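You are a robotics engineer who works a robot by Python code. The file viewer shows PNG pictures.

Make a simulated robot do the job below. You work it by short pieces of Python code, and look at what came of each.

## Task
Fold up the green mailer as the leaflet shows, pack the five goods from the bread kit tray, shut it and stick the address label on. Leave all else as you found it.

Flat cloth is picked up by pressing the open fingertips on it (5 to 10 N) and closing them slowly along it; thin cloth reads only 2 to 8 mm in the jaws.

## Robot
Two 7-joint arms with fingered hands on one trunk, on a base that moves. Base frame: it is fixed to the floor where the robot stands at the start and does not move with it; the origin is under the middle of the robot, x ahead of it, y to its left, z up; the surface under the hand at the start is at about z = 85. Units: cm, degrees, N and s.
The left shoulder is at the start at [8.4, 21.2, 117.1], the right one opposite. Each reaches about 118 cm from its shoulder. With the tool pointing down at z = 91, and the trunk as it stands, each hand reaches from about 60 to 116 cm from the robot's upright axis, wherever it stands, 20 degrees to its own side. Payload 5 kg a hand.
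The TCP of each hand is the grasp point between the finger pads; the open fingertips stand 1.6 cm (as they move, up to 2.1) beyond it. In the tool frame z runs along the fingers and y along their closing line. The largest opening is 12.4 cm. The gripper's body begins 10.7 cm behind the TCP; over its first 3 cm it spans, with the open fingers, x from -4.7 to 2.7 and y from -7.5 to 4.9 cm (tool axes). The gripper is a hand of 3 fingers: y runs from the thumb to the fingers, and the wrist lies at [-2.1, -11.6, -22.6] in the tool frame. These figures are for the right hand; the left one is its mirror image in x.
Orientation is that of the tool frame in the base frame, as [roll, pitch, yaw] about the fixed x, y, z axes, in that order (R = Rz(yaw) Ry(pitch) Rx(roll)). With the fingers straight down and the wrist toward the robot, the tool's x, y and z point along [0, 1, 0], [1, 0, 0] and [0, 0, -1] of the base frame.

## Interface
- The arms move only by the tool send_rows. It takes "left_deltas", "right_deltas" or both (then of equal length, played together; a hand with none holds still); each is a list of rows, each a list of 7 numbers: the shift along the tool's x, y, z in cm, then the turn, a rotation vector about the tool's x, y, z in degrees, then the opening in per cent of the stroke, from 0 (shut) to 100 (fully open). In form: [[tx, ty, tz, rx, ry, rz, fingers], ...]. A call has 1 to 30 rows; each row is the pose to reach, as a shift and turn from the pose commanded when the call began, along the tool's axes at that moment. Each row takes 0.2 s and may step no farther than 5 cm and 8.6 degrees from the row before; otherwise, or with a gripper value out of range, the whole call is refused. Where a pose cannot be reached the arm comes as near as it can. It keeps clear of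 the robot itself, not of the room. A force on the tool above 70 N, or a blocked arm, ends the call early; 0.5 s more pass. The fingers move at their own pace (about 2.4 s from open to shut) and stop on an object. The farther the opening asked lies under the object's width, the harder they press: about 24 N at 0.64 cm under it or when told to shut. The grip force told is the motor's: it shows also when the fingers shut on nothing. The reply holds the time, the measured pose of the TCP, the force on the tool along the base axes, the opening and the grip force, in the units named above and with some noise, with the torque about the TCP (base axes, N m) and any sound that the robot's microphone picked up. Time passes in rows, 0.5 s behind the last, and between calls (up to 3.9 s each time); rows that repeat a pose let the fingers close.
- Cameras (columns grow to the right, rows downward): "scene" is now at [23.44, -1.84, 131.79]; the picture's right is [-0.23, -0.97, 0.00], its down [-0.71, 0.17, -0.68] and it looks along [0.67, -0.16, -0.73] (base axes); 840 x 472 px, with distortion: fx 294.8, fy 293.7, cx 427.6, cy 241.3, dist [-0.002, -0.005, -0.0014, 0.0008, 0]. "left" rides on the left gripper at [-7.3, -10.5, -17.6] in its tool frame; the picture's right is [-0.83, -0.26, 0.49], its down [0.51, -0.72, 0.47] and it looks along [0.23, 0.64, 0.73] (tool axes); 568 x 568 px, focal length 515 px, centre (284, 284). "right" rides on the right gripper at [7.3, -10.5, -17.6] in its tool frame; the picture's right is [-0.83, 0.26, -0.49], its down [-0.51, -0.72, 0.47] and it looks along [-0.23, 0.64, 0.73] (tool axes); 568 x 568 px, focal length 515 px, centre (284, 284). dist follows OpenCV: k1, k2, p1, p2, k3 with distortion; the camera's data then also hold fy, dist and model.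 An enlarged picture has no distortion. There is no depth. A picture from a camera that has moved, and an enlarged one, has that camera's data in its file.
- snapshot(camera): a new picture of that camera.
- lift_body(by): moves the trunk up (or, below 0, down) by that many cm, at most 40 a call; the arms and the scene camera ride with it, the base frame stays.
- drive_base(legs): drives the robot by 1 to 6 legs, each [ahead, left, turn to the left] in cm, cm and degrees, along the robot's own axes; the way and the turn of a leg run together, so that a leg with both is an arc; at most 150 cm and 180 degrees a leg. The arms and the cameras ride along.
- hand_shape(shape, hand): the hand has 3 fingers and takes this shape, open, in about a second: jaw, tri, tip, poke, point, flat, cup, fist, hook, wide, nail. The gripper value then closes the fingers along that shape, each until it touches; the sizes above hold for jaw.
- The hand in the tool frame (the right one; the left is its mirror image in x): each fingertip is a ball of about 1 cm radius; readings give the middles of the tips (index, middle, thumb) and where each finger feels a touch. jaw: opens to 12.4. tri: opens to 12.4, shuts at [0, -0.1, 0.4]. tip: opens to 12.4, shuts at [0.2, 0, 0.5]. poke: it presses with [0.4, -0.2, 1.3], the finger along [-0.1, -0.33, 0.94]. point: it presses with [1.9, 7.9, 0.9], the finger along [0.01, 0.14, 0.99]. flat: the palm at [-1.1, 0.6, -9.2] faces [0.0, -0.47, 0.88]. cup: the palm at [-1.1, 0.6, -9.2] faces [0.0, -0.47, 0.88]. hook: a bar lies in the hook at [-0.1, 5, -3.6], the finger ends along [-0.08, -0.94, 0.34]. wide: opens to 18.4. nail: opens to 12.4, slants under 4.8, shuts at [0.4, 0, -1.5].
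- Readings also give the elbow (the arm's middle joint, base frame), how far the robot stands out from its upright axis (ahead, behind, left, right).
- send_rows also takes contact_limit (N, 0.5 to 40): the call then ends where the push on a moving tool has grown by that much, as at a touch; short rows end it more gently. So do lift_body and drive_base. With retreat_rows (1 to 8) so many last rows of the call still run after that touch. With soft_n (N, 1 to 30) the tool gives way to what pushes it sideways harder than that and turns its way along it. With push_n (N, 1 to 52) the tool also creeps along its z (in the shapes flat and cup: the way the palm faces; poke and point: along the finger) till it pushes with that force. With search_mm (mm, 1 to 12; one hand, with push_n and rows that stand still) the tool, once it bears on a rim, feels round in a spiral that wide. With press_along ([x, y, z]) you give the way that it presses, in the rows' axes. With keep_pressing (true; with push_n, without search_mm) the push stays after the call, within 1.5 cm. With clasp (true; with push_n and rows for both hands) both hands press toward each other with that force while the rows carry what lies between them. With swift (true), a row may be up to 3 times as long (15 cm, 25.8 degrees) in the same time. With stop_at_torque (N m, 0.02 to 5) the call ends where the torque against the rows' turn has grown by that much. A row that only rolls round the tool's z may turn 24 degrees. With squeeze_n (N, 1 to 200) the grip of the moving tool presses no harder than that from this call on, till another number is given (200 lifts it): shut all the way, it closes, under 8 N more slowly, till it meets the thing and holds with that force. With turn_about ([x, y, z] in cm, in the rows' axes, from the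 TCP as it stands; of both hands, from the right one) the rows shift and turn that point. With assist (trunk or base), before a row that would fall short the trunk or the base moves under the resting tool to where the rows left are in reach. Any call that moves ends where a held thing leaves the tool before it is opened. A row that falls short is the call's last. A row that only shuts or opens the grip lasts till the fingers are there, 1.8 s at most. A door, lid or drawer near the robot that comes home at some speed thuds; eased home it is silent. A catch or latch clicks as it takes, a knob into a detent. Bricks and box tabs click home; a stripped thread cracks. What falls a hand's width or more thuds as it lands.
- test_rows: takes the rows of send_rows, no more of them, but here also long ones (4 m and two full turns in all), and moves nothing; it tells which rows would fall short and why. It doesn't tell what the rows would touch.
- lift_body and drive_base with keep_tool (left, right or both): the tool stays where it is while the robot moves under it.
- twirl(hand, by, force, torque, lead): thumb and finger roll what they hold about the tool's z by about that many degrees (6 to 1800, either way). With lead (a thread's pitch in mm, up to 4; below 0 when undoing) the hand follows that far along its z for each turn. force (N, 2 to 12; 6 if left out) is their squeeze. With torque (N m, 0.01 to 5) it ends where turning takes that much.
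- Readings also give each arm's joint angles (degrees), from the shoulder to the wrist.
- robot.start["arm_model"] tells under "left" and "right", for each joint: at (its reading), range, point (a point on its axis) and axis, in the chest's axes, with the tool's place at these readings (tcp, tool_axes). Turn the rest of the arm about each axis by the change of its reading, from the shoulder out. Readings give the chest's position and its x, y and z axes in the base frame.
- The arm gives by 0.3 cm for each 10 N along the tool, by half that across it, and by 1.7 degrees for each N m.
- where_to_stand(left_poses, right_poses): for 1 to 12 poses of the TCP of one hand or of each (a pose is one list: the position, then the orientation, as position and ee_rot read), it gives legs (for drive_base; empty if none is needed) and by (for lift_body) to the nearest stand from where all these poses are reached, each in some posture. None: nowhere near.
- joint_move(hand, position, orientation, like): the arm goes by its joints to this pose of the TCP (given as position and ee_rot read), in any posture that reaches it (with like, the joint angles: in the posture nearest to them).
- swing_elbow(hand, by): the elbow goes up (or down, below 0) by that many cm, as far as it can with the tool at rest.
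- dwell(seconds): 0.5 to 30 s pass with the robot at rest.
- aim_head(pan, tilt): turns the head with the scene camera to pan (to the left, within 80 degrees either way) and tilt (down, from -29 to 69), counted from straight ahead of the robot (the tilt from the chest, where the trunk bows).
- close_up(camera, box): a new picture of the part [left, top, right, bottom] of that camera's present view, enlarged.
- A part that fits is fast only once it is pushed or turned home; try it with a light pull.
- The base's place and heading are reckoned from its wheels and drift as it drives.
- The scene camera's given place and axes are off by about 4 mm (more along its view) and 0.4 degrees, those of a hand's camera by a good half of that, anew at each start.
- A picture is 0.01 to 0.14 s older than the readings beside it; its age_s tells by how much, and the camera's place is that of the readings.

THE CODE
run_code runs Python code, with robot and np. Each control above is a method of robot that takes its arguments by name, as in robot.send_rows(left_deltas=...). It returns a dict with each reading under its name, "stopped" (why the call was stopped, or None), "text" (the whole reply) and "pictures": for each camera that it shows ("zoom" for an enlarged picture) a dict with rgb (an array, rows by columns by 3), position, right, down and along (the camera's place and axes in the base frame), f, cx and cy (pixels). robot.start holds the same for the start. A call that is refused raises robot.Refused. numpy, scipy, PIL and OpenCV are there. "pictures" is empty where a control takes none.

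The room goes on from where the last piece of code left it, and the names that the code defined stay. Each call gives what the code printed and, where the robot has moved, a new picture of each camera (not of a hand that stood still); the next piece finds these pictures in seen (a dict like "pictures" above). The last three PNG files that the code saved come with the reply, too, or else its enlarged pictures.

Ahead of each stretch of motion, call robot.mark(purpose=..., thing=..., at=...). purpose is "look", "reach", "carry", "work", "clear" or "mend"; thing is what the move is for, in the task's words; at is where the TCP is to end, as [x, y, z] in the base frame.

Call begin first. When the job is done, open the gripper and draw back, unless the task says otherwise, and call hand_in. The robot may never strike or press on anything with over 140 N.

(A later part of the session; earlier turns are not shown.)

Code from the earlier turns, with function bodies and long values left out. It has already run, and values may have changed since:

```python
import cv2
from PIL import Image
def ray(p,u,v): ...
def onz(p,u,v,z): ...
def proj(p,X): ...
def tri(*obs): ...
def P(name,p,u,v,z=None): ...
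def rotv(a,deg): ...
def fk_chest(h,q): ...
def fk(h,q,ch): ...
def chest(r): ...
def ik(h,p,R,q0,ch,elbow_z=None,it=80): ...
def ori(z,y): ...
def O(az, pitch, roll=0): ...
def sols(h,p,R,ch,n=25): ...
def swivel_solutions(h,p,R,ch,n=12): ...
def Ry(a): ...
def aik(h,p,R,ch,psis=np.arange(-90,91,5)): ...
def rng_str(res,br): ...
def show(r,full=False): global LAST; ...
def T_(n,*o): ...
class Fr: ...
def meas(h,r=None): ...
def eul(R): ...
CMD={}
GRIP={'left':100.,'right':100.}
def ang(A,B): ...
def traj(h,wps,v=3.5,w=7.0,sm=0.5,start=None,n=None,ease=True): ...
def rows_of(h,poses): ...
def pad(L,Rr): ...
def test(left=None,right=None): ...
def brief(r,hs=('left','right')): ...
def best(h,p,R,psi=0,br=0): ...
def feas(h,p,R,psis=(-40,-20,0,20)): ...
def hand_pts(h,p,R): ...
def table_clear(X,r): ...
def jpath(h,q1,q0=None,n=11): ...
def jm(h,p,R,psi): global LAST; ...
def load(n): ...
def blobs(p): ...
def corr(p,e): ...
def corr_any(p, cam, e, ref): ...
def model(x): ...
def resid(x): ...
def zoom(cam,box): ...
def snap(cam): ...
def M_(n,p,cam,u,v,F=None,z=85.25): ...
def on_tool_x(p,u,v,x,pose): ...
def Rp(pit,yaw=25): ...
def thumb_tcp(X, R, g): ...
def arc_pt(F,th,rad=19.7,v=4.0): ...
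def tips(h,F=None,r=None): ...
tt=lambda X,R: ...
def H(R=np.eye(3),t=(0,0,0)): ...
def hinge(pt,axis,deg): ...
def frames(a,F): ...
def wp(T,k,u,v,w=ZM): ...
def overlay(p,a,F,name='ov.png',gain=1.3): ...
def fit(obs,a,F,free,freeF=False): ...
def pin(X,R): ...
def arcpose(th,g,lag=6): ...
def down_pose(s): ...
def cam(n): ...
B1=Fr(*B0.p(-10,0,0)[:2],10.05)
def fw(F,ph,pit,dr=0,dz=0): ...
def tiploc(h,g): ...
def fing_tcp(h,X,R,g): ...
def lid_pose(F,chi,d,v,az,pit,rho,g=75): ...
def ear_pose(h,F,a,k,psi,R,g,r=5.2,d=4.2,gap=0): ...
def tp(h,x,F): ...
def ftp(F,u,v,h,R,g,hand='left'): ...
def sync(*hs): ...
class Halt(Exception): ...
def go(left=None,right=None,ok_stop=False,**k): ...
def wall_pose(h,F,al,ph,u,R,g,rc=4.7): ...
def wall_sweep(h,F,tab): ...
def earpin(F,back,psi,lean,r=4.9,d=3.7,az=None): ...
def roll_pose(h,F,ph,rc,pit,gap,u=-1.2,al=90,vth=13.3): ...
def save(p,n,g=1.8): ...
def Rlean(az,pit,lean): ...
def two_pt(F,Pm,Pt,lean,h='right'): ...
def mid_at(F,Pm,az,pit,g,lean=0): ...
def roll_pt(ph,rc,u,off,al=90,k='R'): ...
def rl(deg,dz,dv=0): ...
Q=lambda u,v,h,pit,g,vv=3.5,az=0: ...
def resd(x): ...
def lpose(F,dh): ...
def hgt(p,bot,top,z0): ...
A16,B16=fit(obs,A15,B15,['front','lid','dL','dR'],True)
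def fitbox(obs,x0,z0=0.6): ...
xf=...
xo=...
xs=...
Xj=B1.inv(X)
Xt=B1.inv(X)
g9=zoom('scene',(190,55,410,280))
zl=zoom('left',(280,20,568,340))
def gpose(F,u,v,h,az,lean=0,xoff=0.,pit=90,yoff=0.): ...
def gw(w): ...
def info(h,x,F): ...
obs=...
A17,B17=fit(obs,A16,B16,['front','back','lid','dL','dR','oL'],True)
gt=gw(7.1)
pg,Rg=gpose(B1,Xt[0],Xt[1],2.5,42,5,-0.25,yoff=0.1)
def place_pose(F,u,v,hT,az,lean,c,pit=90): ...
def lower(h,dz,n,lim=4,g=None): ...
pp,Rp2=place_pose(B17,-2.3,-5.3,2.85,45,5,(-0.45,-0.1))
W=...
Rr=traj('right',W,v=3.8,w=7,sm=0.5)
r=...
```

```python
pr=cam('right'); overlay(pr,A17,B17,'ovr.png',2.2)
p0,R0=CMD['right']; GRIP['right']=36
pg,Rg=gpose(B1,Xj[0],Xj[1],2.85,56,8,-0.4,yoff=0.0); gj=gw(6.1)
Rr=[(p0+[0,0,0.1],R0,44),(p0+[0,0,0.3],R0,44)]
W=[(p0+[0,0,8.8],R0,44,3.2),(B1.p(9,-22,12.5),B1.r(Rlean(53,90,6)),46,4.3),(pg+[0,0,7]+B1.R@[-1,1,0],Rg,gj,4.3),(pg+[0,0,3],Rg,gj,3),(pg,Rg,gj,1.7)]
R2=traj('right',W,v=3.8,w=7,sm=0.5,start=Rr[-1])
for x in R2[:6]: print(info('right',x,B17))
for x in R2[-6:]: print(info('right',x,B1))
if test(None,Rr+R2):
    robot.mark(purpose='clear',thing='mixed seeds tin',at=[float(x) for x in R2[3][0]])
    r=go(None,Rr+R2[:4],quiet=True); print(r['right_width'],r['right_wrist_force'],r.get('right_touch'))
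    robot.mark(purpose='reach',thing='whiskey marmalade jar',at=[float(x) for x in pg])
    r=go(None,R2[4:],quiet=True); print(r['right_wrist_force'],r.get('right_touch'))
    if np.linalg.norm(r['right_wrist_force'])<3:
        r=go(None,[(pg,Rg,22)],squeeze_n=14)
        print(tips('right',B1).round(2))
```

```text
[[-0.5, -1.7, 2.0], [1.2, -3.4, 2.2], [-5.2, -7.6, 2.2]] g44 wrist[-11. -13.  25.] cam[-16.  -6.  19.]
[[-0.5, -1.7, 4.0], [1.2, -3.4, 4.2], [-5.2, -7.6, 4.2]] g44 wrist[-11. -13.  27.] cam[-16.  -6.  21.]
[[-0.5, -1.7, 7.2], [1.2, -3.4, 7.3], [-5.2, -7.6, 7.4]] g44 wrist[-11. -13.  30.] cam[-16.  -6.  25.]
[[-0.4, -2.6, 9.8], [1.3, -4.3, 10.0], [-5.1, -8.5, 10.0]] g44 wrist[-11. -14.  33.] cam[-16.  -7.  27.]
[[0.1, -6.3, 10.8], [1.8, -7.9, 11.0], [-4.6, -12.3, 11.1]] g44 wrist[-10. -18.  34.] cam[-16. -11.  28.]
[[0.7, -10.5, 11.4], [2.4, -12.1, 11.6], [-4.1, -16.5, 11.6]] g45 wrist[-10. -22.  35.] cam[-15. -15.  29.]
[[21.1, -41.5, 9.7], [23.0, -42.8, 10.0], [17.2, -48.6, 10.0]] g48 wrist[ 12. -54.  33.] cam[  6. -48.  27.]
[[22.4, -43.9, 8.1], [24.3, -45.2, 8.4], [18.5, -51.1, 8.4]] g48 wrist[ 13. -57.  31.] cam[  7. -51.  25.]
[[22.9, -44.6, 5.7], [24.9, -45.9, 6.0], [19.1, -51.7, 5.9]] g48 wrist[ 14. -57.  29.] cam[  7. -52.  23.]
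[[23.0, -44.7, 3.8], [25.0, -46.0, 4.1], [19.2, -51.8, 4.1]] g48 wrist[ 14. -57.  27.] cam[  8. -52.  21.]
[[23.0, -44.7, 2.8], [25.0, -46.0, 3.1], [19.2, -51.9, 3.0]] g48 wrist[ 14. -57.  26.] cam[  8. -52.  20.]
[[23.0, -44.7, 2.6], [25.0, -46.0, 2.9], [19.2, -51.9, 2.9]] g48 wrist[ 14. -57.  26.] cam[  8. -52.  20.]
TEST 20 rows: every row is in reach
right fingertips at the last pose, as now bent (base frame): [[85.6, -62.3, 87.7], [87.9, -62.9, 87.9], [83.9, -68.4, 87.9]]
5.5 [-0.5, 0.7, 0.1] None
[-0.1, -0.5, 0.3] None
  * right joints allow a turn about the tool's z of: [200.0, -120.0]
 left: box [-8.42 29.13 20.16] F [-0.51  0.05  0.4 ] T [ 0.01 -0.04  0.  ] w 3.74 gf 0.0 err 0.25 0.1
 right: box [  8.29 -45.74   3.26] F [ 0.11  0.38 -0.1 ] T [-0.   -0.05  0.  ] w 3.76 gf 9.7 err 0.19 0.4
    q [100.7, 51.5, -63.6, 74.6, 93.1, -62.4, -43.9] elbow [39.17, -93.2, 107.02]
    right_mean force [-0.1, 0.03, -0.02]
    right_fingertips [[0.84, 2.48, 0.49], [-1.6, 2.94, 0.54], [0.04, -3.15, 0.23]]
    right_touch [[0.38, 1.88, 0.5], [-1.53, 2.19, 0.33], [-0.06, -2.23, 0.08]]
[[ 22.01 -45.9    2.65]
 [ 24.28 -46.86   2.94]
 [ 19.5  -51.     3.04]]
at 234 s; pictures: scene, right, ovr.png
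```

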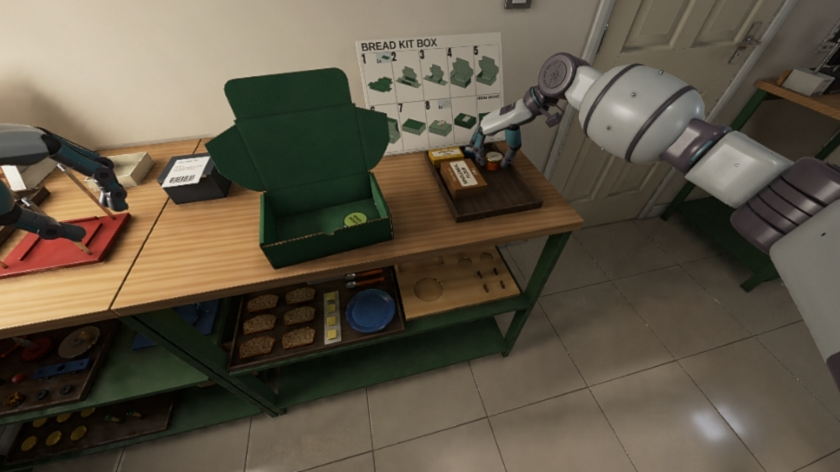

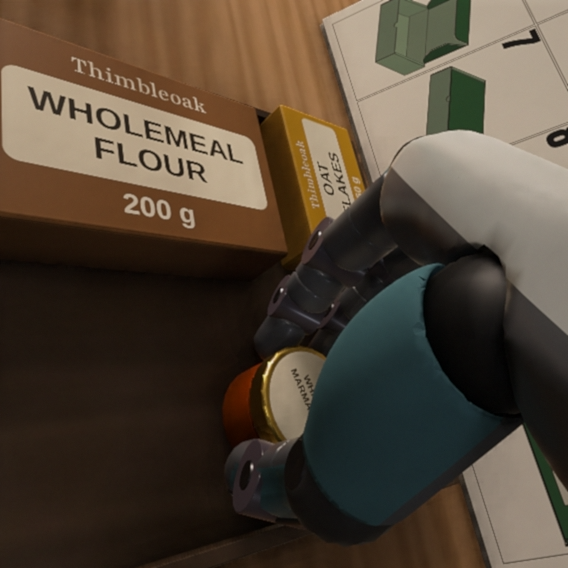

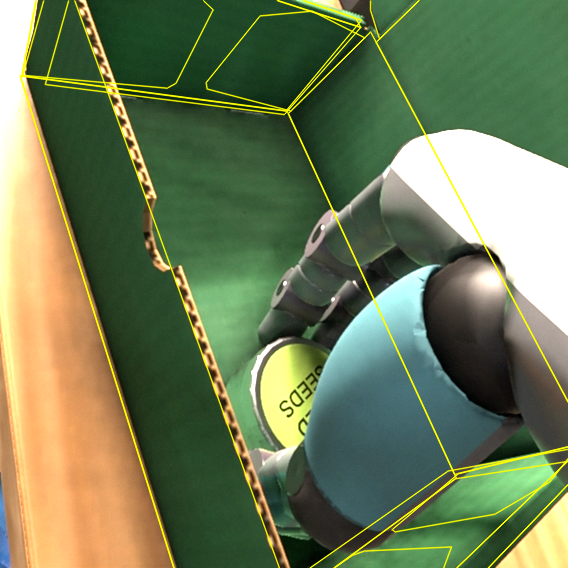

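```python
pp,Rp2=place_pose(B17,4.7,-4.8,2.95,90,8,(-0.7,-0.1)); g=22
W=[(pg+[0,0,5]+B1.R@[-0.5,0,0],Rg,g,2.6),(B1.p(15,-38,12.3),B1.r(Rlean(68,90,8)),g),(B17.p(1.5,-14,12.6),B17.r(Rlean(86,90,8)),g,4.3),(pp+[0,0,9.2]+B17.R@[-1,-1,0],Rp2,g,3.6),(pp+[0,0,5.5],Rp2,g,3),(pp,Rp2,g,2.4)]
Rr=traj('right',W,v=3.8,w=7,sm=0.5)
for x in Rr[-10:]: print(info('right',x,B17))
if test(None,Rr):
    robot.mark(purpose='carry',thing='whiskey marmalade jar',at=[float(x) for x in pp-[0,0,0.5]])
    r=go(None,Rr,quiet=True); print(r['right_wrist_force'],r['right_touch'])
    r=lower('right',0.75,3,3)
    print(tips('right',B17).round(2))
    z=zoom('scene',(420,138,510,200)); save(z,'z3.png',2.4)
```

```text
[[1.8, -18.2, 11.9], [4.1, -18.7, 12.3], [1.6, -23.1, 12.2]] g22 wrist[ -1. -32.  35.] cam[-10. -29.  29.]
[[1.3, -13.9, 12.0], [3.6, -14.2, 12.3], [1.5, -18.8, 12.3]] g22 wrist[ -1. -28.  35.] cam[ -9. -26.  29.]
[[1.2, -10.2, 11.9], [3.6, -10.4, 12.3], [1.7, -15.1, 12.2]] g22 wrist[  0. -24.  35.] cam[ -9. -23.  29.]
[[1.7, -6.7, 11.8], [4.1, -6.7, 12.1], [2.3, -11.5, 12.0]] g22 wrist[  1. -21.  35.] cam[ -8. -19.  29.]
[[2.3, -3.8, 11.0], [4.6, -3.8, 11.3], [3.0, -8.6, 11.3]] g22 wrist[  2. -18.  34.] cam[ -7. -17.  28.]
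[[2.9, -2.6, 8.8], [5.3, -2.6, 9.1], [3.7, -7.5, 9.1]] g22 wrist[  3. -17.  32.] cam[ -6. -16.  26.]
[[3.2, -2.3, 6.3], [5.6, -2.3, 6.6], [4.0, -7.2, 6.5]] g22 wrist[  3. -16.  30.] cam[ -6. -15.  23.]
[[3.2, -2.3, 3.9], [5.6, -2.3, 4.2], [4.0, -7.1, 4.2]] g22 wrist[  3. -16.  27.] cam[ -6. -15.  21.]
[[3.2, -2.3, 2.6], [5.6, -2.3, 2.9], [4.0, -7.1, 2.8]] g22 wrist[  3. -16.  26.] cam[ -6. -15.  20.]
[[3.2, -2.3, 2.4], [5.6, -2.3, 2.7], [4.0, -7.1, 2.7]] g22 wrist[  3. -16.  26.] cam[ -6. -15.  19.]
TEST 19 rows: every row is in reach
right fingertips at the last pose, as now bent (base frame): [[67.6, -25.0, 87.3], [69.9, -23.9, 87.7], [69.9, -30.1, 87.6]]
[-0.6, -0.4, -0.7] [[0.54, 1.78, 0.54], [-1.49, 2.14, 0.27], [-0.09, -2.22, 0.09]]
STOPPED: stopped in row 3 (right hand): the force on the tool changed by as much as was asked; the commanded pose now lies on the row's line, as far along as the tool got
  * right joints allow a turn about the tool's z of: [200.0, -130.0]
  * stopped in row 3 (right hand): the force on the tool changed by as much as was asked; the commanded pose now lies on the row's line, as far along as the tool got
 left: box [-8.43 29.14 20.16] F [-0.08 -0.6   0.9 ] T [-0.02  0.01  0.02] w 3.74 gf 0.0 err 0.26 0.1
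 right: box [ 3.83 -4.75  2.59] F [ 0.19 -0.06 -0.1 ] T [0.01 0.03 0.01] w 3.67 gf 14.2 err 0.0 0.0
    q [103.0, 27.4, -69.8, 84.1, 94.4, -68.2, -50.3] elbow [47.89, -75.52, 104.3]
    right_fingertips [[0.95, 2.38, 0.44], [-1.6, 2.94, 0.54], [-0.01, -2.97, 0.28]]
    right_touch [[0.62, 1.79, 0.4], [-1.53, 2.22, 0.34], [-0.15, -2.24, 0.15]]
[[ 2.94 -2.37  2.03]
 [ 5.48 -1.8   2.28]
 [ 3.89 -7.71  2.3 ]]
at 240 s; pictures: scene, right, z3.png
```

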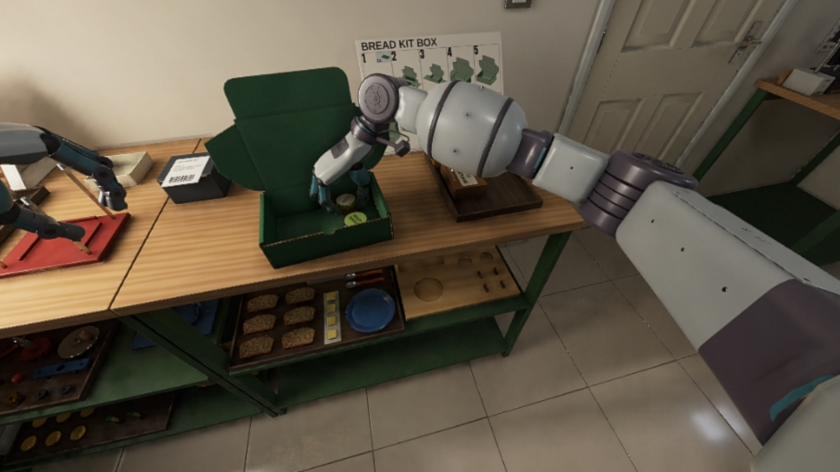

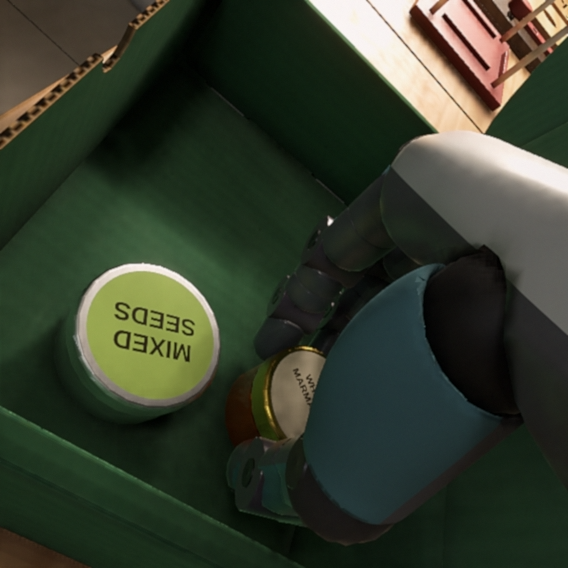

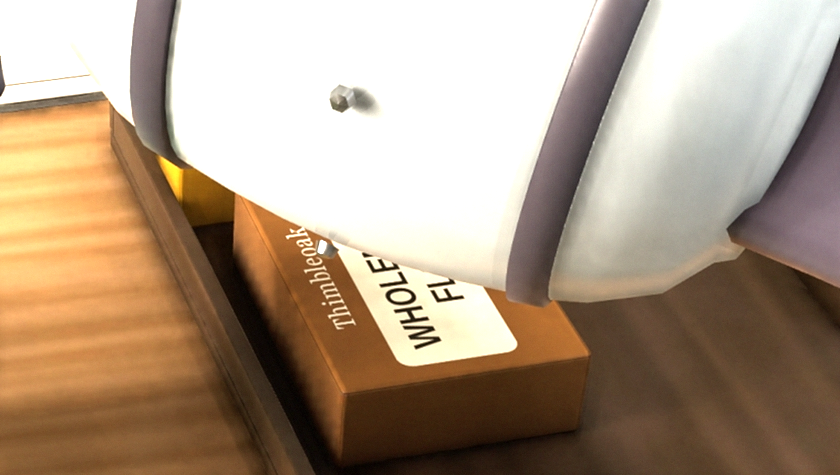

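```python
for nm,px,hh in (('FLt',(345,394),3.95),('FRt',(590,354),3.95)): print(nm,B1.inv(onz(z,*px,85+hh)).round(2))
print('model',xf[0]-xf[3],xf[1]+xf[4],xf[1]-xf[4])
pr=cam('right'); print('tin',B17.inv(onz(pr,148,333,87.7)).round(2))
sync('right'); p0,R0=CMD['right']; GRIP['right']=28
pg,Rg=gpose(B1,xf[0],xf[1]-0.12,3.35,90+xf[2],3,-0.2); gf_=gw(9.4)
Rr=[(p0+[0,0,0.0],R0,36),(p0+[0,0,0.3],R0,36)]
W=[(p0+[0,0,8.6]+B17.R@[-0.5,0,0],R0,36,3.2),(B17.p(2,-16,12.6),B17.r(Rlean(88,90,6)),55,4.3),(pg+[0,0,6.5]+B1.R@[-0.6,1,0],Rg,gf_,4.3),(pg+[0,0,3],Rg,gf_,3),(pg+[0,0,0.7],Rg,gf_,1.7)]
R2=traj('right',W,v=3.8,w=7,sm=0.5,start=Rr[-1])
for x in R2[:7]: print(info('right',x,B17))
for x in R2[-5:]: print(info('right',x,B1))
if test(None,Rr+R2):
    robot.mark(purpose='clear',thing='whiskey marmalade jar',at=[float(x) for x in R2[3][0]])
    r=go(None,Rr+R2[:4],quiet=True); print(r['right_width'],r['right_wrist_force'],r.get('right_touch'))
    robot.mark(purpose='reach',thing='wholemeal flour',at=[float(x) for x in pg])
    r=go(None,R2[4:],quiet=True); print(r['right_wrist_force'],r.get('right_touch'),r['right_width'])
    print(tips('right',B1).round(2))
```

```text
FLt [ 10.1  -33.78   3.95]
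FRt [ 10.22 -42.05   3.95]
model 10.352641793615106 -34.08404924238453 -42.33282177046508
tin [-2.18 -5.81  2.7 ]
[[3.1, -1.5, 2.6], [5.4, -1.5, 2.9], [3.9, -8.0, 2.9]] g36 wrist[  3. -16.  26.] cam[ -6. -15.  20.]
[[2.9, -1.5, 4.5], [5.3, -1.5, 4.8], [3.8, -8.0, 4.7]] g36 wrist[  3. -16.  28.] cam[ -6. -15.  21.]
[[2.7, -1.5, 7.6], [5.1, -1.5, 7.9], [3.6, -8.1, 7.8]] g36 wrist[  3. -16.  31.] cam[ -6. -15.  25.]
[[2.5, -2.3, 10.2], [4.9, -2.3, 10.5], [3.3, -9.1, 10.4]] g37 wrist[  2. -17.  33.] cam[ -6. -16.  27.]
[[2.1, -5.3, 11.2], [4.5, -5.3, 11.4], [2.8, -12.8, 11.4]] g43 wrist[  2. -21.  34.] cam[ -7. -19.  28.]
[[1.7, -9.1, 11.7], [4.1, -9.1, 11.9], [2.3, -17.4, 11.9]] g50 wrist[  2. -25.  35.] cam[ -7. -24.  29.]
[[1.6, -12.9, 11.8], [4.0, -13.0, 12.0], [2.1, -22.0, 12.0]] g56 wrist[  2. -29.  35.] cam[ -7. -28.  29.]
[[14.6, -31.0, 9.3], [17.0, -31.0, 9.4], [15.6, -42.3, 9.5]] g74 wrist[ 17. -48.  33.] cam[  7. -47.  27.]
[[15.2, -32.4, 7.1], [17.6, -32.3, 7.2], [16.1, -43.7, 7.3]] g75 wrist[ 17. -50.  30.] cam[  8. -49.  25.]
[[15.4, -32.7, 5.0], [17.7, -32.6, 5.2], [16.3, -44.0, 5.2]] g75 wrist[ 17. -50.  28.] cam[  8. -49.  23.]
[[15.4, -32.7, 4.1], [17.8, -32.6, 4.2], [16.3, -44.1, 4.3]] g75 wrist[ 17. -50.  27.] cam[  8. -49.  22.]
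[[15.4, -32.7, 3.9], [17.8, -32.6, 4.1], [16.3, -44.1, 4.1]] g75 wrist[ 17. -50.  27.] cam[  8. -49.  22.]
TEST 17 rows: every row is in reach
right fingertips at the last pose, as now bent (base frame): [[77.0, -53.9, 89.1], [79.3, -53.0, 89.2], [78.8, -59.1, 89.3]]
4.61 [-0.5, -0.4, 0.0] None
[0.4, 0.5, 0.3] None 9.37
[[ 15.25 -32.64   4.01]
 [ 17.43 -32.41   4.16]
 [ 16.14 -44.01   4.3 ]]
at 245 s; pictures: scene, right
```

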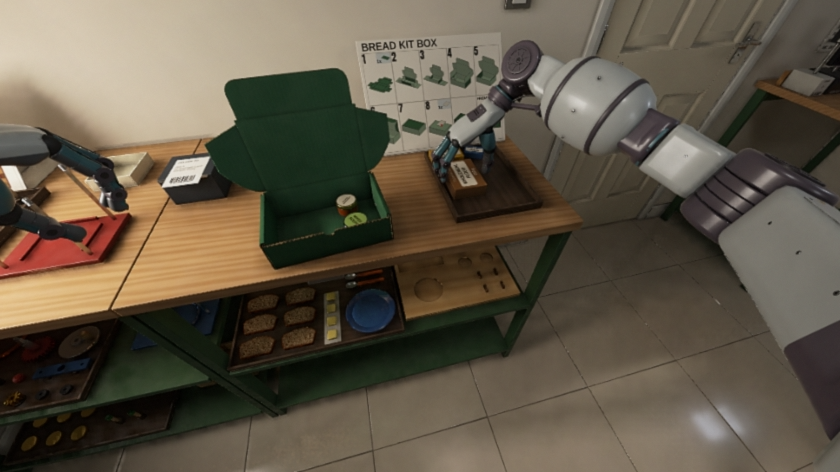

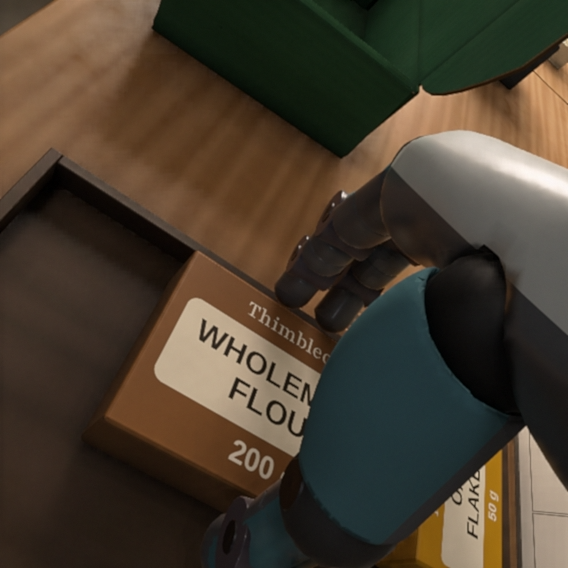

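```python
r=lower('right',0.85,3,2.5)
p,R=CMD['right']
if r['stopped']: p=p+[0,0,0.1]
r=go(None,[(p,R,55)],squeeze_n=16); pg,Rg=p,R
print(tips('right',B1).round(2))
pr=cam('right')
for nm,px in (('FLt',(197,252)),('FRt',(103,418))): print(nm,B1.inv(onz(pr,*px,89.0)).round(2))
```

```text
* right joints allow a turn about the tool's z of: [220.0, -110.0]
 left: box [-8.43 29.14 20.16] F [-0.04  0.22  0.2 ] T [-0.02 -0.02  0.03] w 3.74 gf 0.1 err 0.26 0.1
 right: box [  4.35 -35.04   3.79] F [ 0.45 -0.24  0.5 ] T [ 0.01 -0.02 -0.02] w 9.37 gf 0.1 err 0.26 0.5
    q [101.4, 44.1, -62.4, 72.6, 105.2, -80.7, -69.0] elbow [42.38, -88.53, 106.52]
    right_fingertips [[0.75, 5.69, 0.43], [-1.43, 5.76, 0.52], [-0.06, -5.83, 0.32]]
  * right joints allow a turn about the tool's z of: [220.0, -110.0]
 left: box [-8.43 29.15 20.16] F [-0.49 -0.58 -0.5 ] T [0.01 0.03 0.01] w 3.74 gf 0.1 err 0.27 0.1
 right: box [  4.35 -35.03   3.79] F [-0.23 -0.77  0.3 ] T [-0.01  0.03  0.02] w 7.95 gf 15.8 err 0.27 0.5
    q [101.4, 44.1, -62.5, 72.6, 105.1, -80.7, -69.0] elbow [42.38, -88.53, 106.52]
    right_mean force [-0.13, -0.08, 0.04]
    right_fingertips [[0.88, 4.95, 0.53], [-1.48, 4.97, 0.49], [-0.02, -4.97, 0.41]]
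    right_touch [[0.92, 4.33, 0.48], [-1.43, 4.36, 0.56], [0.02, -4.15, 0.34]]
[[ 15.24 -33.25   3.2 ]
 [ 17.59 -33.21   3.38]
 [ 16.2  -43.16   3.39]]
FLt [ 10.45 -34.06   4.  ]
FRt [ 10.39 -42.3    4.  ]
at 247 s; pictures: scene, right
```

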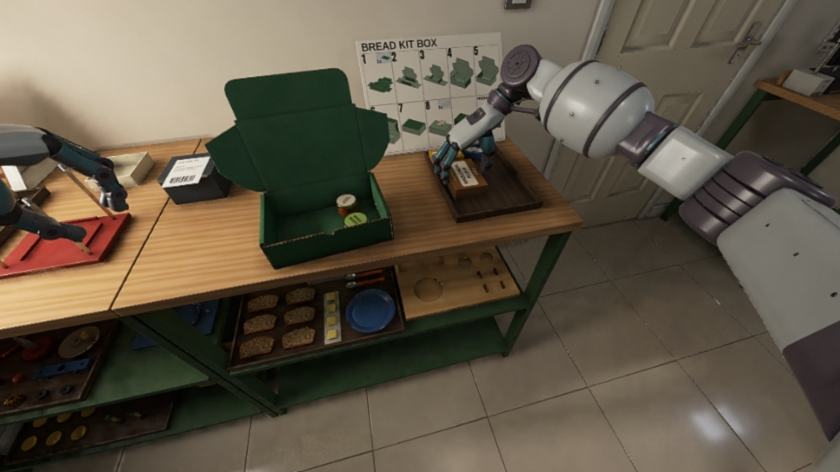

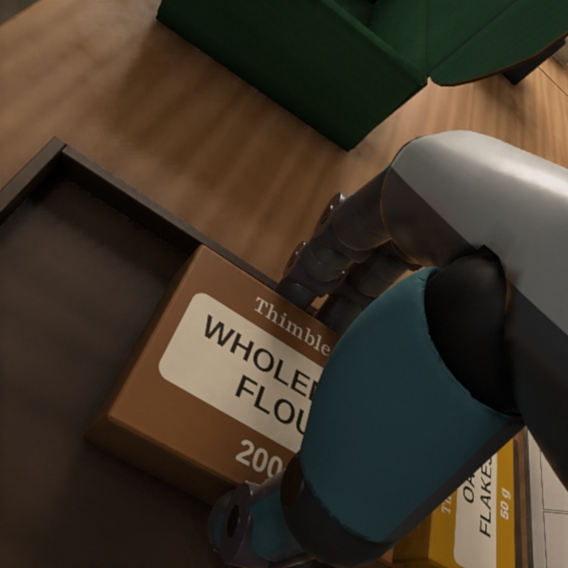

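```python
pp,Rp2=place_pose(B17,1.1,2.9,3.5,90,3,(-0.3,0.05)); g=55
W=[(pg+[0,0,4.5]+B1.R@[-0.4,-0.2,0],Rg,g,2.4),(B1.p(12,-30,12.3),B1.r(Rlean(92,90,3)),g),(B17.p(-0.6,-14,12.7),Rp2,g,4.2),(pp+[0,0,8.7]+B17.R@[-0.8,-1.5,0],Rp2,g,4.0),(pp+[0,0,5.3]+B17.R@[-0.2,0,0],Rp2,g,3),(pp,Rp2,g,2.2)]
Rr=traj('right',W,v=3.6,w=7,sm=0.5)
for x in Rr[-10:]: print(info('right',x,B17))
if test(None,Rr):
    robot.mark(purpose='carry',thing='wholemeal flour',at=[float(x) for x in pp-[0,0,0.5]])
    r=go(None,Rr,quiet=True); print(r['right_wrist_force'],r['right_touch'])
    r=lower('right',0.9,3,3.5)
    print(tips('right',B17).round(2))
```

```text
[[-1.2, -10.1, 12.2], [1.2, -10.1, 12.3], [-0.4, -19.0, 12.3]] g54 wrist[  0. -26.  35.] cam[ -9. -25.  30.]
[[-1.3, -6.1, 12.1], [1.1, -6.1, 12.2], [-0.4, -15.0, 12.3]] g54 wrist[  0. -22.  35.] cam[ -9. -21.  30.]
[[-1.1, -2.1, 12.0], [1.3, -2.1, 12.1], [-0.3, -11.0, 12.2]] g54 wrist[  1. -18.  35.] cam[ -9. -17.  30.]
[[-1.0, 1.9, 11.8], [1.4, 1.9, 11.9], [-0.1, -7.0, 12.0]] g54 wrist[  1. -14.  35.] cam[ -8. -13.  30.]
[[-0.7, 5.3, 11.1], [1.6, 5.3, 11.2], [0.1, -3.6, 11.3]] g54 wrist[  1. -11.  34.] cam[ -8. -10.  29.]
[[-0.4, 6.9, 8.9], [2.0, 6.9, 9.1], [0.4, -2.0, 9.1]] g54 wrist[ 1. -9. 32.] cam[-8. -8. 27.]
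[[-0.2, 7.3, 6.6], [2.2, 7.3, 6.7], [0.7, -1.6, 6.8]] g54 wrist[ 2. -9. 30.] cam[-8. -8. 24.]
[[-0.1, 7.3, 4.5], [2.3, 7.3, 4.7], [0.7, -1.6, 4.7]] g54 wrist[ 2. -9. 28.] cam[-7. -8. 22.]
[[-0.0, 7.3, 3.2], [2.4, 7.3, 3.3], [0.8, -1.6, 3.4]] g54 wrist[ 2. -9. 26.] cam[-7. -8. 21.]
[[-0.0, 7.3, 3.0], [2.4, 7.3, 3.1], [0.8, -1.6, 3.2]] g55 wrist[ 2. -9. 26.] cam[-7. -8. 21.]
TEST 18 rows: every row is in reach
right fingertips at the last pose, as now bent (base frame): [[61.8, -16.1, 87.9], [64.1, -15.5, 88.1], [65.5, -25.5, 88.1]]
[-0.4, 0.6, -1.5] [[0.92, 4.29, 0.54], [-1.5, 4.28, 0.5], [-0.05, -4.2, 0.41]]
STOPPED: stopped in row 3 (right hand): the force on the tool changed by as much as was asked; the commanded pose now lies on the row's line, as far along as the tool got
  * right joints allow a turn about the tool's z of: [200.0, -140.0]
  * stopped in row 3 (right hand): the force on the tool changed by as much as was asked; the commanded pose now lies on the row's line, as far along as the tool got
 left: box [-8.42 29.13 20.15] F [0.23 0.77 0.6 ] T [ 0.    0.   -0.02] w 3.74 gf 0.0 err 0.27 0.1
 right: box [0.84 2.84 3.24] F [-1.   -0.54 -2.1 ] T [ 0.06 -0.02  0.  ] w 7.96 gf 15.9 err 0.0 0.0
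    q [103.9, 21.9, -71.3, 85.1, 93.3, -69.2, -41.2] elbow [48.75, -70.56, 104.43]
    right_fingertips [[0.88, 4.95, 0.53], [-1.48, 4.97, 0.49], [-0.02, -4.97, 0.41]]
    right_touch [[0.89, 4.27, 0.52], [-1.53, 4.24, 0.45], [0.02, -4.2, 0.39]]
[[ 0.02  7.79  2.65]
 [ 2.38  7.8   2.83]
 [ 0.86 -2.14  2.84]]
at 252 s; pictures: scene, right
```

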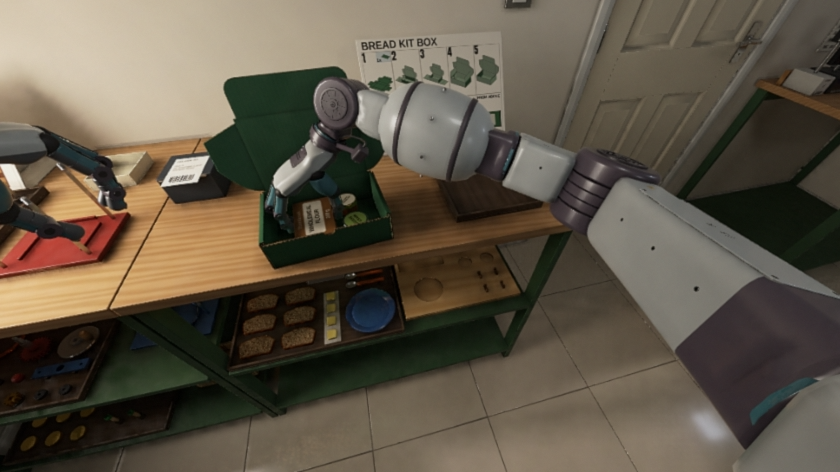

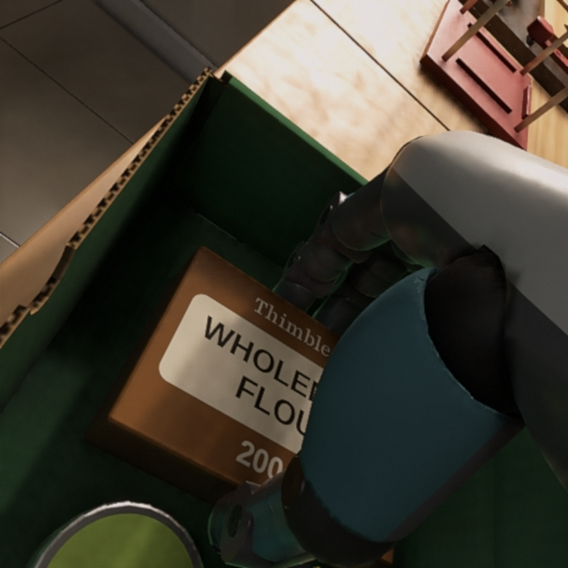

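```python
sync('right'); p0,R0=CMD['right']
pg,Rg=gpose(B1,xo[0]-0.1,xo[1],2.95,xo[2],0,-0.2); go_=gw(6.5)
Rr=[(p0+[0,0,-0.25],R0,55),(p0+[0,0,-0.25],R0,71),(p0+[0,0,0.1],R0,71)]
W=[(p0+[0,0,8.2]+B17.R@[-0.3,-0.5,0],R0,71,3.2),(B17.p(-1.5,-10,13),B17.r(Rlean(64,90,2)),66,4.3),(B17.p(3,-27,12.5),B17.r(Rlean(20,90,1)),58,4.3),(pg+[0,0,6.5]+B1.R@[-1.5,0,0],Rg,go_,4.3),(pg+[0,0,3.2],Rg,go_,3),(pg+[0,0,0.8],Rg,go_,1.7)]
R2=traj('right',W,v=3.8,w=7.5,sm=0.5,start=Rr[-1])
for x in R2[:-4]: print(info('right',x,B17))
for x in R2[-4:]: print(info('right',x,B1))
if test(None,Rr+R2):
    robot.mark(purpose='clear',thing='wholemeal flour',at=[float(x) for x in R2[3][0]])
    r=go(None,Rr+R2[:4],quiet=True); print(r['right_width'],r['right_wrist_force'],r.get('right_touch'))
    robot.mark(purpose='reach',thing='oat flakes',at=[float(x) for x in pg])
    r=go(None,R2[4:],quiet=True); print(r['right_wrist_force'],r.get('right_touch'),r['right_width'])
    print(tips('right',B1).round(2))
    if np.linalg.norm(r['right_wrist_force'])<2.5:
        r=lower('right',0.85,3,2.5); print(tips('right',B1).round(2))
```

```text
[[0.1, 8.2, 3.1], [2.5, 8.2, 3.2], [0.8, -2.6, 3.3]] g71 wrist[ 2. -9. 26.] cam[-8. -8. 21.]
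[[0.0, 8.1, 5.0], [2.4, 8.1, 5.1], [0.8, -2.7, 5.2]] g70 wrist[ 1. -9. 28.] cam[-8. -8. 23.]
[[-0.1, 7.9, 8.1], [2.3, 7.9, 8.2], [0.6, -3.0, 8.3]] g70 wrist[ 1. -9. 31.] cam[-8. -8. 26.]
[[-0.2, 6.8, 10.6], [2.2, 6.7, 10.7], [0.2, -4.0, 10.8]] g70 wrist[  1. -10.  34.] cam[-8. -9. 28.]
[[-0.1, 3.9, 11.4], [2.2, 3.5, 11.5], [-0.8, -6.8, 11.6]] g69 wrist[ -1. -13.  35.] cam[-10. -11.  29.]
[[-0.0, 0.1, 11.9], [2.3, -0.5, 12.0], [-2.1, -10.2, 12.1]] g67 wrist[ -3. -17.  35.] cam[-11. -13.  30.]
[[0.1, -3.6, 12.3], [2.3, -4.6, 12.4], [-3.2, -13.4, 12.5]] g66 wrist[ -5. -20.  35.] cam[-13. -15.  30.]
[[0.8, -6.9, 12.5], [2.9, -8.1, 12.5], [-3.6, -16.1, 12.6]] g65 wrist[ -6. -22.  36.] cam[-13. -17.  30.]
[[2.1, -10.2, 12.4], [4.0, -11.7, 12.4], [-3.4, -18.5, 12.6]] g63 wrist[ -6. -25.  36.] cam[-13. -18.  30.]
[[3.4, -13.5, 12.3], [5.1, -15.2, 12.4], [-3.0, -21.0, 12.5]] g62 wrist[ -7. -27.  35.] cam[-12. -19.  30.]
[[4.5, -16.7, 12.2], [6.0, -18.6, 12.3], [-2.6, -23.2, 12.4]] g61 wrist[ -7. -29.  35.] cam[-12. -21.  30.]
[[5.7, -20.1, 12.2], [6.8, -22.1, 12.2], [-2.1, -25.5, 12.3]] g59 wrist[ -7. -30.  35.] cam[-11. -22.  30.]
[[6.9, -23.5, 12.0], [7.8, -25.7, 12.0], [-1.4, -27.8, 12.2]] g58 wrist[ -7. -32.  35.] cam[-10. -23.  30.]
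[[9.2, -26.3, 11.6], [9.8, -28.6, 11.6], [0.6, -29.5, 11.7]] g56 wrist[ -6. -33.  35.] cam[ -7. -24.  30.]
[[12.4, -29.0, 10.8], [12.7, -31.4, 10.8], [3.7, -31.1, 11.0]] g55 wrist[ -3. -34.  34.] cam[ -3. -24.  29.]
[[15.6, -31.7, 10.1], [15.6, -34.1, 10.1], [6.9, -32.6, 10.2]] g53 wrist[ -0. -35.  33.] cam[  1. -25.  28.]
[[18.2, -33.8, 9.0], [17.9, -36.2, 9.0], [9.6, -33.8, 9.2]] g52 wrist[  2. -35.  32.] cam[  4. -26.  27.]
[[31.2, -35.8, 6.8], [31.2, -38.2, 6.8], [22.7, -36.6, 6.9]] g51 wrist[ 15. -39.  30.] cam[ 17. -29.  25.]
[[31.6, -35.8, 4.8], [31.6, -38.2, 4.8], [23.1, -36.6, 5.0]] g51 wrist[ 16. -39.  28.] cam[ 17. -29.  23.]
[[31.6, -35.8, 3.8], [31.6, -38.2, 3.8], [23.1, -36.6, 4.0]] g51 wrist[ 16. -39.  27.] cam[ 17. -29.  22.]
[[31.6, -35.8, 3.7], [31.6, -38.2, 3.7], [23.1, -36.6, 3.9]] g51 wrist[ 16. -39.  27.] cam[ 17. -29.  22.]
TEST 24 rows: every row is in reach
right fingertips at the last pose, as now bent (base frame): [[93.9, -50.7, 88.8], [94.3, -53.0, 88.8], [84.2, -53.3, 88.9]]
8.76 [-0.4, 0.5, 0.0] None
[-0.7, 0.2, 0.6] None 6.49
[[ 31.82 -35.75   3.82]
 [ 31.77 -38.12   3.83]
 [ 23.36 -36.53   3.94]]
STOPPED: stopped in row 3 (right hand): the force on the tool changed by as much as was asked; the commanded pose now lies on the row's line, as far along as the tool got
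  * right joints allow a turn about the tool's z of: [120.0, -100.0]
  * stopped in row 3 (right hand): the force on the tool changed by as much as was asked; the commanded pose now lies on the row's line, as far along as the tool got
 left: box [-8.44 29.14 20.16] F [ 0.14 -1.29 -1.1 ] T [0.   0.   0.02] w 3.74 gf 0.1 err 0.26 0.1
 right: box [ 15.88 -34.6    3.53] F [-0.71 -0.62  0.  ] T [ 0.02 -0.01  0.02] w 6.46 gf 0.0 err 0.0 0.0
    q [105.8, 40.4, -71.8, 79.0, 54.3, -65.3, 39.1] elbow [44.79, -85.71, 107.91]
    right_fingertips [[0.78, 4.14, 0.46], [-1.58, 4.15, 0.48], [0.03, -4.25, 0.39]]
    right_touch [[1.4, 4.58, 1.37], None, None]
[[ 31.67 -35.65   3.06]
 [ 31.68 -38.01   3.04]
 [ 23.28 -36.43   3.15]]
at 260 s; pictures: scene, right
```

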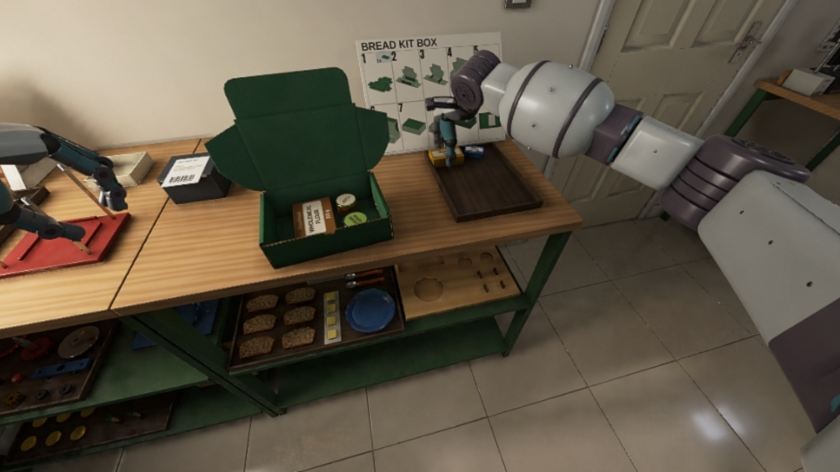

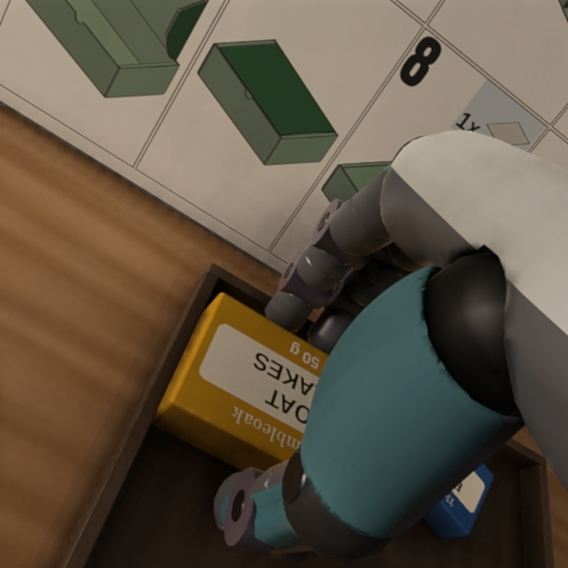

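```python
sync('right'); pg,Rg=CMD['right']; g=32
r=go(None,[(pg,Rg,g)],squeeze_n=12); print(tips('right',B1).round(2))
pr=cam('right')
for nm,px in (('BLt',(223,294)),('FLt',(167,395))): print(nm,B1.inv(onz(pr,*px,88.6)).round(2))
print(B1.inv(meas('right')[0]))
```

```text
* right joints allow a turn about the tool's z of: [120.0, -100.0]
 left: box [-8.42 29.13 20.16] F [-0.07  0.12 -0.3 ] T [-0.01  0.01 -0.01] w 3.74 gf 0.0 err 0.26 0.1
 right: box [ 15.91 -34.59   3.51] F [-0.22 -1.08 -0.2 ] T [-0.02  0.02  0.  ] w 5.13 gf 11.9 err 0.03 0.1
    q [105.8, 40.4, -71.8, 78.9, 54.3, -65.3, 39.1] elbow [44.79, -85.71, 107.91]
    right_mean force [-0.1, -0.25, 0.19]
    right_fingertips [[0.76, 3.45, 0.56], [-1.57, 3.57, 0.42], [0.02, -3.49, 0.25]]
    right_touch [[0.8, 2.79, 0.53], [-1.61, 2.82, 0.35], [-0.03, -2.67, 0.3]]
[[ 31.   -35.66   2.94]
 [ 31.13 -37.99   3.08]
 [ 24.06 -36.42   3.27]]
BLt [ 30.22 -32.52   3.6 ]
FLt [ 25.08 -32.2    3.6 ]
[ 27.55 -36.43   3.51]
at 261 s; pictures: scene, right
```

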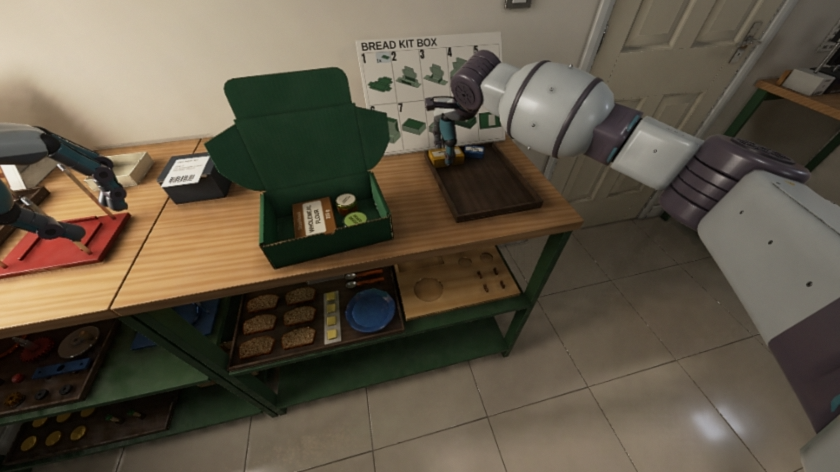

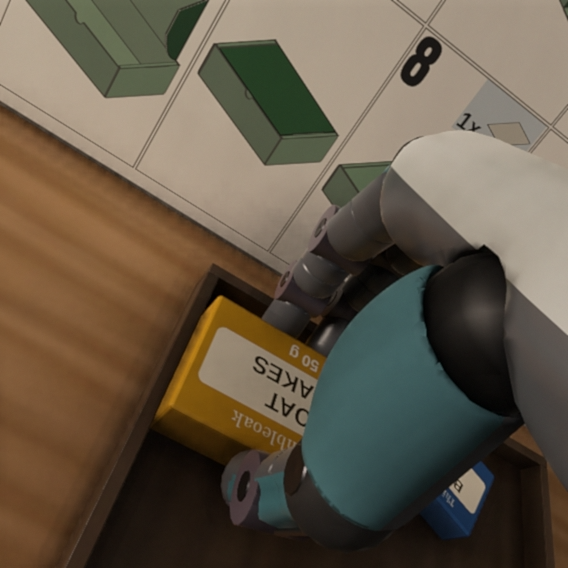

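```python
pp,Rp2=place_pose(B17,-1.4,2.8,6.25,0,0,(-0.3,0.05))
W=[(pg+[0,0,3.5]+B1.R@[-0.5,-0.4,0],Rg,g,2.0),(B17.p(4,-29,11.5),B17.r(O(-3,90)),g,4.0),(B17.p(-1.5,-16,12.5),Rp2,g,4.2),(pp+[0,0,6.0]+B17.R@[0,-2.5,0],Rp2,g,4.2),(pp+[0,0,3.2],Rp2,g,3),(pp,Rp2,g,2.0)]
Rr=traj('right',W,v=3.6,w=7,sm=0.5)
for x in Rr[3:]: print(info('right',x,B17))
if test(None,Rr):
    robot.mark(purpose='carry',thing='oat flakes',at=[float(x) for x in pp-[0,0,0.5]])
    r=go(None,Rr,quiet=True); print(r['right_wrist_force'],r['right_touch'])
    r=lower('right',0.75,3,3)
    print(tips('right',B17).round(2))
```

```text
[[15.3, -32.8, 7.8], [15.1, -35.2, 7.8], [9.2, -33.0, 7.9]] g32 wrist[  1. -34.  31.] cam[  3. -25.  26.]
[[12.0, -31.0, 9.1], [11.8, -33.4, 9.1], [5.9, -31.3, 9.3]] g32 wrist[ -3. -33.  32.] cam[ -1. -23.  27.]
[[8.7, -29.1, 10.4], [8.6, -31.5, 10.4], [2.6, -29.5, 10.5]] g32 wrist[ -6. -31.  33.] cam[ -4. -22.  28.]
[[6.2, -26.2, 11.2], [6.1, -28.6, 11.1], [0.1, -26.7, 11.3]] g32 wrist[ -8. -28.  34.] cam[ -7. -19.  29.]
[[4.5, -22.4, 11.5], [4.5, -24.7, 11.5], [-1.6, -23.0, 11.7]] g32 wrist[-10. -25.  35.] cam[ -9. -15.  30.]
[[2.9, -18.5, 11.8], [2.9, -20.8, 11.8], [-3.2, -19.2, 11.9]] g32 wrist[-12. -21.  35.] cam[-11. -12.  30.]
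[[1.8, -14.7, 12.0], [1.8, -17.1, 12.0], [-4.3, -15.5, 12.1]] g32 wrist[-13. -18.  35.] cam[-12.  -8.  30.]
[[1.5, -10.5, 12.0], [1.5, -12.9, 12.0], [-4.5, -11.3, 12.1]] g32 wrist[-13. -13.  35.] cam[-12.  -4.  30.]
[[1.5, -6.3, 11.9], [1.5, -8.7, 11.9], [-4.5, -7.1, 12.1]] g32 wrist[-13.  -9.  35.] cam[-12.   0.  30.]
[[1.5, -2.1, 11.8], [1.5, -4.5, 11.8], [-4.5, -3.0, 12.0]] g32 wrist[-13.  -5.  35.] cam[-12.   4.  30.]
[[1.6, 1.4, 11.2], [1.6, -0.9, 11.1], [-4.5, 0.6, 11.3]] g32 wrist[-13.  -1.  34.] cam[-12.   8.  29.]
[[1.6, 3.4, 9.2], [1.6, 1.0, 9.2], [-4.5, 2.6, 9.4]] g32 wrist[-13.   0.  32.] cam[-12.  10.  27.]
[[1.6, 3.9, 7.2], [1.6, 1.5, 7.2], [-4.5, 3.1, 7.4]] g32 wrist[-13.   1.  30.] cam[-12.  10.  25.]
[[1.6, 3.9, 6.0], [1.6, 1.5, 5.9], [-4.5, 3.1, 6.1]] g32 wrist[-13.   1.  29.] cam[-12.  10.  24.]
[[1.6, 3.9, 5.8], [1.6, 1.5, 5.8], [-4.5, 3.1, 6.0]] g32 wrist[-13.   1.  29.] cam[-12.  10.  24.]
TEST 18 rows: every row is in reach
right fingertips at the last pose, as now bent (base frame): [[65.0, -19.4, 90.7], [65.7, -21.7, 90.8], [58.5, -22.1, 90.9]]
[0.8, -0.4, 0.2] [[0.92, 2.73, 0.46], [-1.55, 2.8, 0.41], [0.03, -2.72, 0.32]]
STOPPED: stopped in row 3 (right hand): the force on the tool changed by as much as was asked; the commanded pose now lies on the row's line, as far along as the tool got
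  * right joints allow a turn about the tool's z of: [110.0, -230.0]
  * stopped in row 3 (right hand): the force on the tool changed by as much as was asked; the commanded pose now lies on the row's line, as far along as the tool got
 left: box [-8.43 29.14 20.16] F [0.18 0.26 0.3 ] T [ 0.02 -0.04 -0.05] w 3.74 gf 0.0 err 0.26 0.1
 right: box [-1.25  3.06  6.17] F [-0.06 -0.19 -0.2 ] T [ 0.02 -0.01  0.  ] w 5.05 gf 12.4 err 0.0 0.0
    q [106.9, 21.2, -77.8, 106.2, 42.9, -89.9, 72.3] elbow [49.44, -69.91, 106.57]
    right_fingertips [[0.88, 3.37, 0.58], [-1.63, 3.49, 0.41], [0.02, -3.49, 0.25]]
    right_touch [[0.93, 2.66, 0.57], [-1.63, 2.75, 0.48], [-0.02, -2.68, 0.35]]
[[ 2.13  3.91  5.59]
 [ 2.23  1.41  5.78]
 [-4.74  3.11  5.91]]
at 266 s; pictures: scene, right
```

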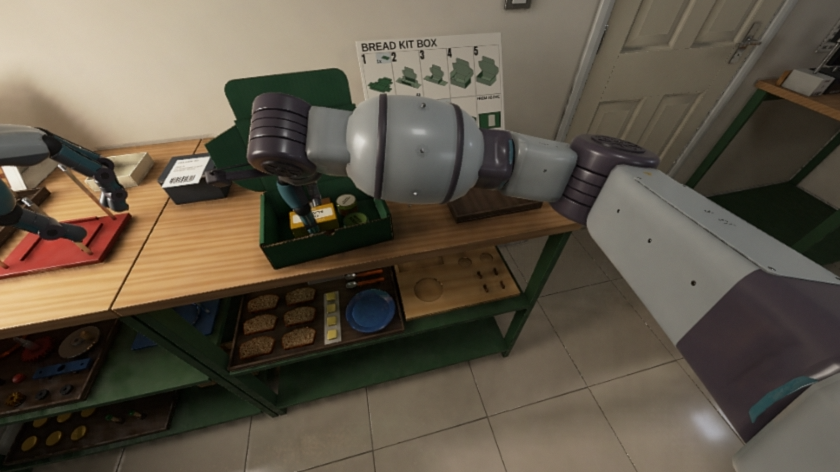

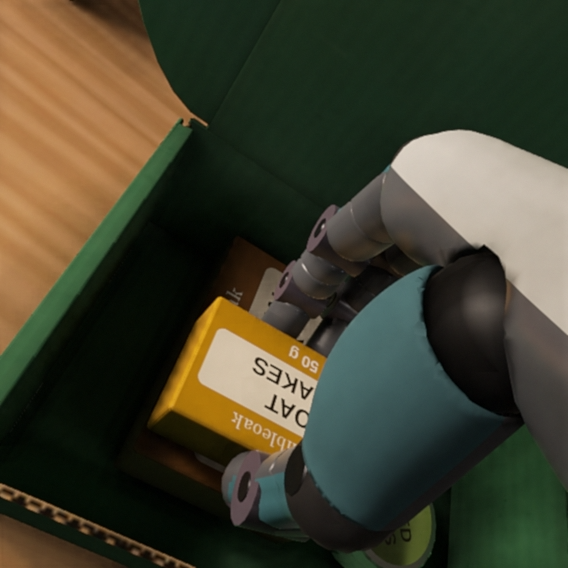

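```python
def boxpts(x):
    out=[]
    for c in ((-1,1,1),(-1,-1,1),(1,-1,1),(1,1,1),(-1,1,0),(-1,-1,0),(1,-1,0),(1,1,0)):
        cs,sn=np.cos(np.radians(x[2])),np.sin(np.radians(x[2])); a,b=c[0]*x[3],c[1]*x[4]
        out.append(B1.p(x[0]+cs*a-sn*b,x[1]+sn*a+cs*b,x[6] if c[2] else x[5]))
    return out
im=Image.fromarray(np.clip(pr['rgb']*2.5,0,255).astype(np.uint8)).crop((400,420,568,568)).resize((840,740),Image.BICUBIC); im=np.array(im)
for X in boxpts(xs):
    q=(proj(pr,X)-[400,420])*5; cv2.circle(im,(int(q[0]),int(q[1])),5,(255,255,0),-1)
for v in (-44,-46,-48,-50,-52):
    q=(proj(pr,B1.p(32.15,v,2.15))-[400,420])*5; cv2.circle(im,(int(q[0]),int(q[1])),4,(255,0,0),-1)
Image.fromarray(im).save('z1.png')
```

```text
at 266 s; pictures: z1.png
```

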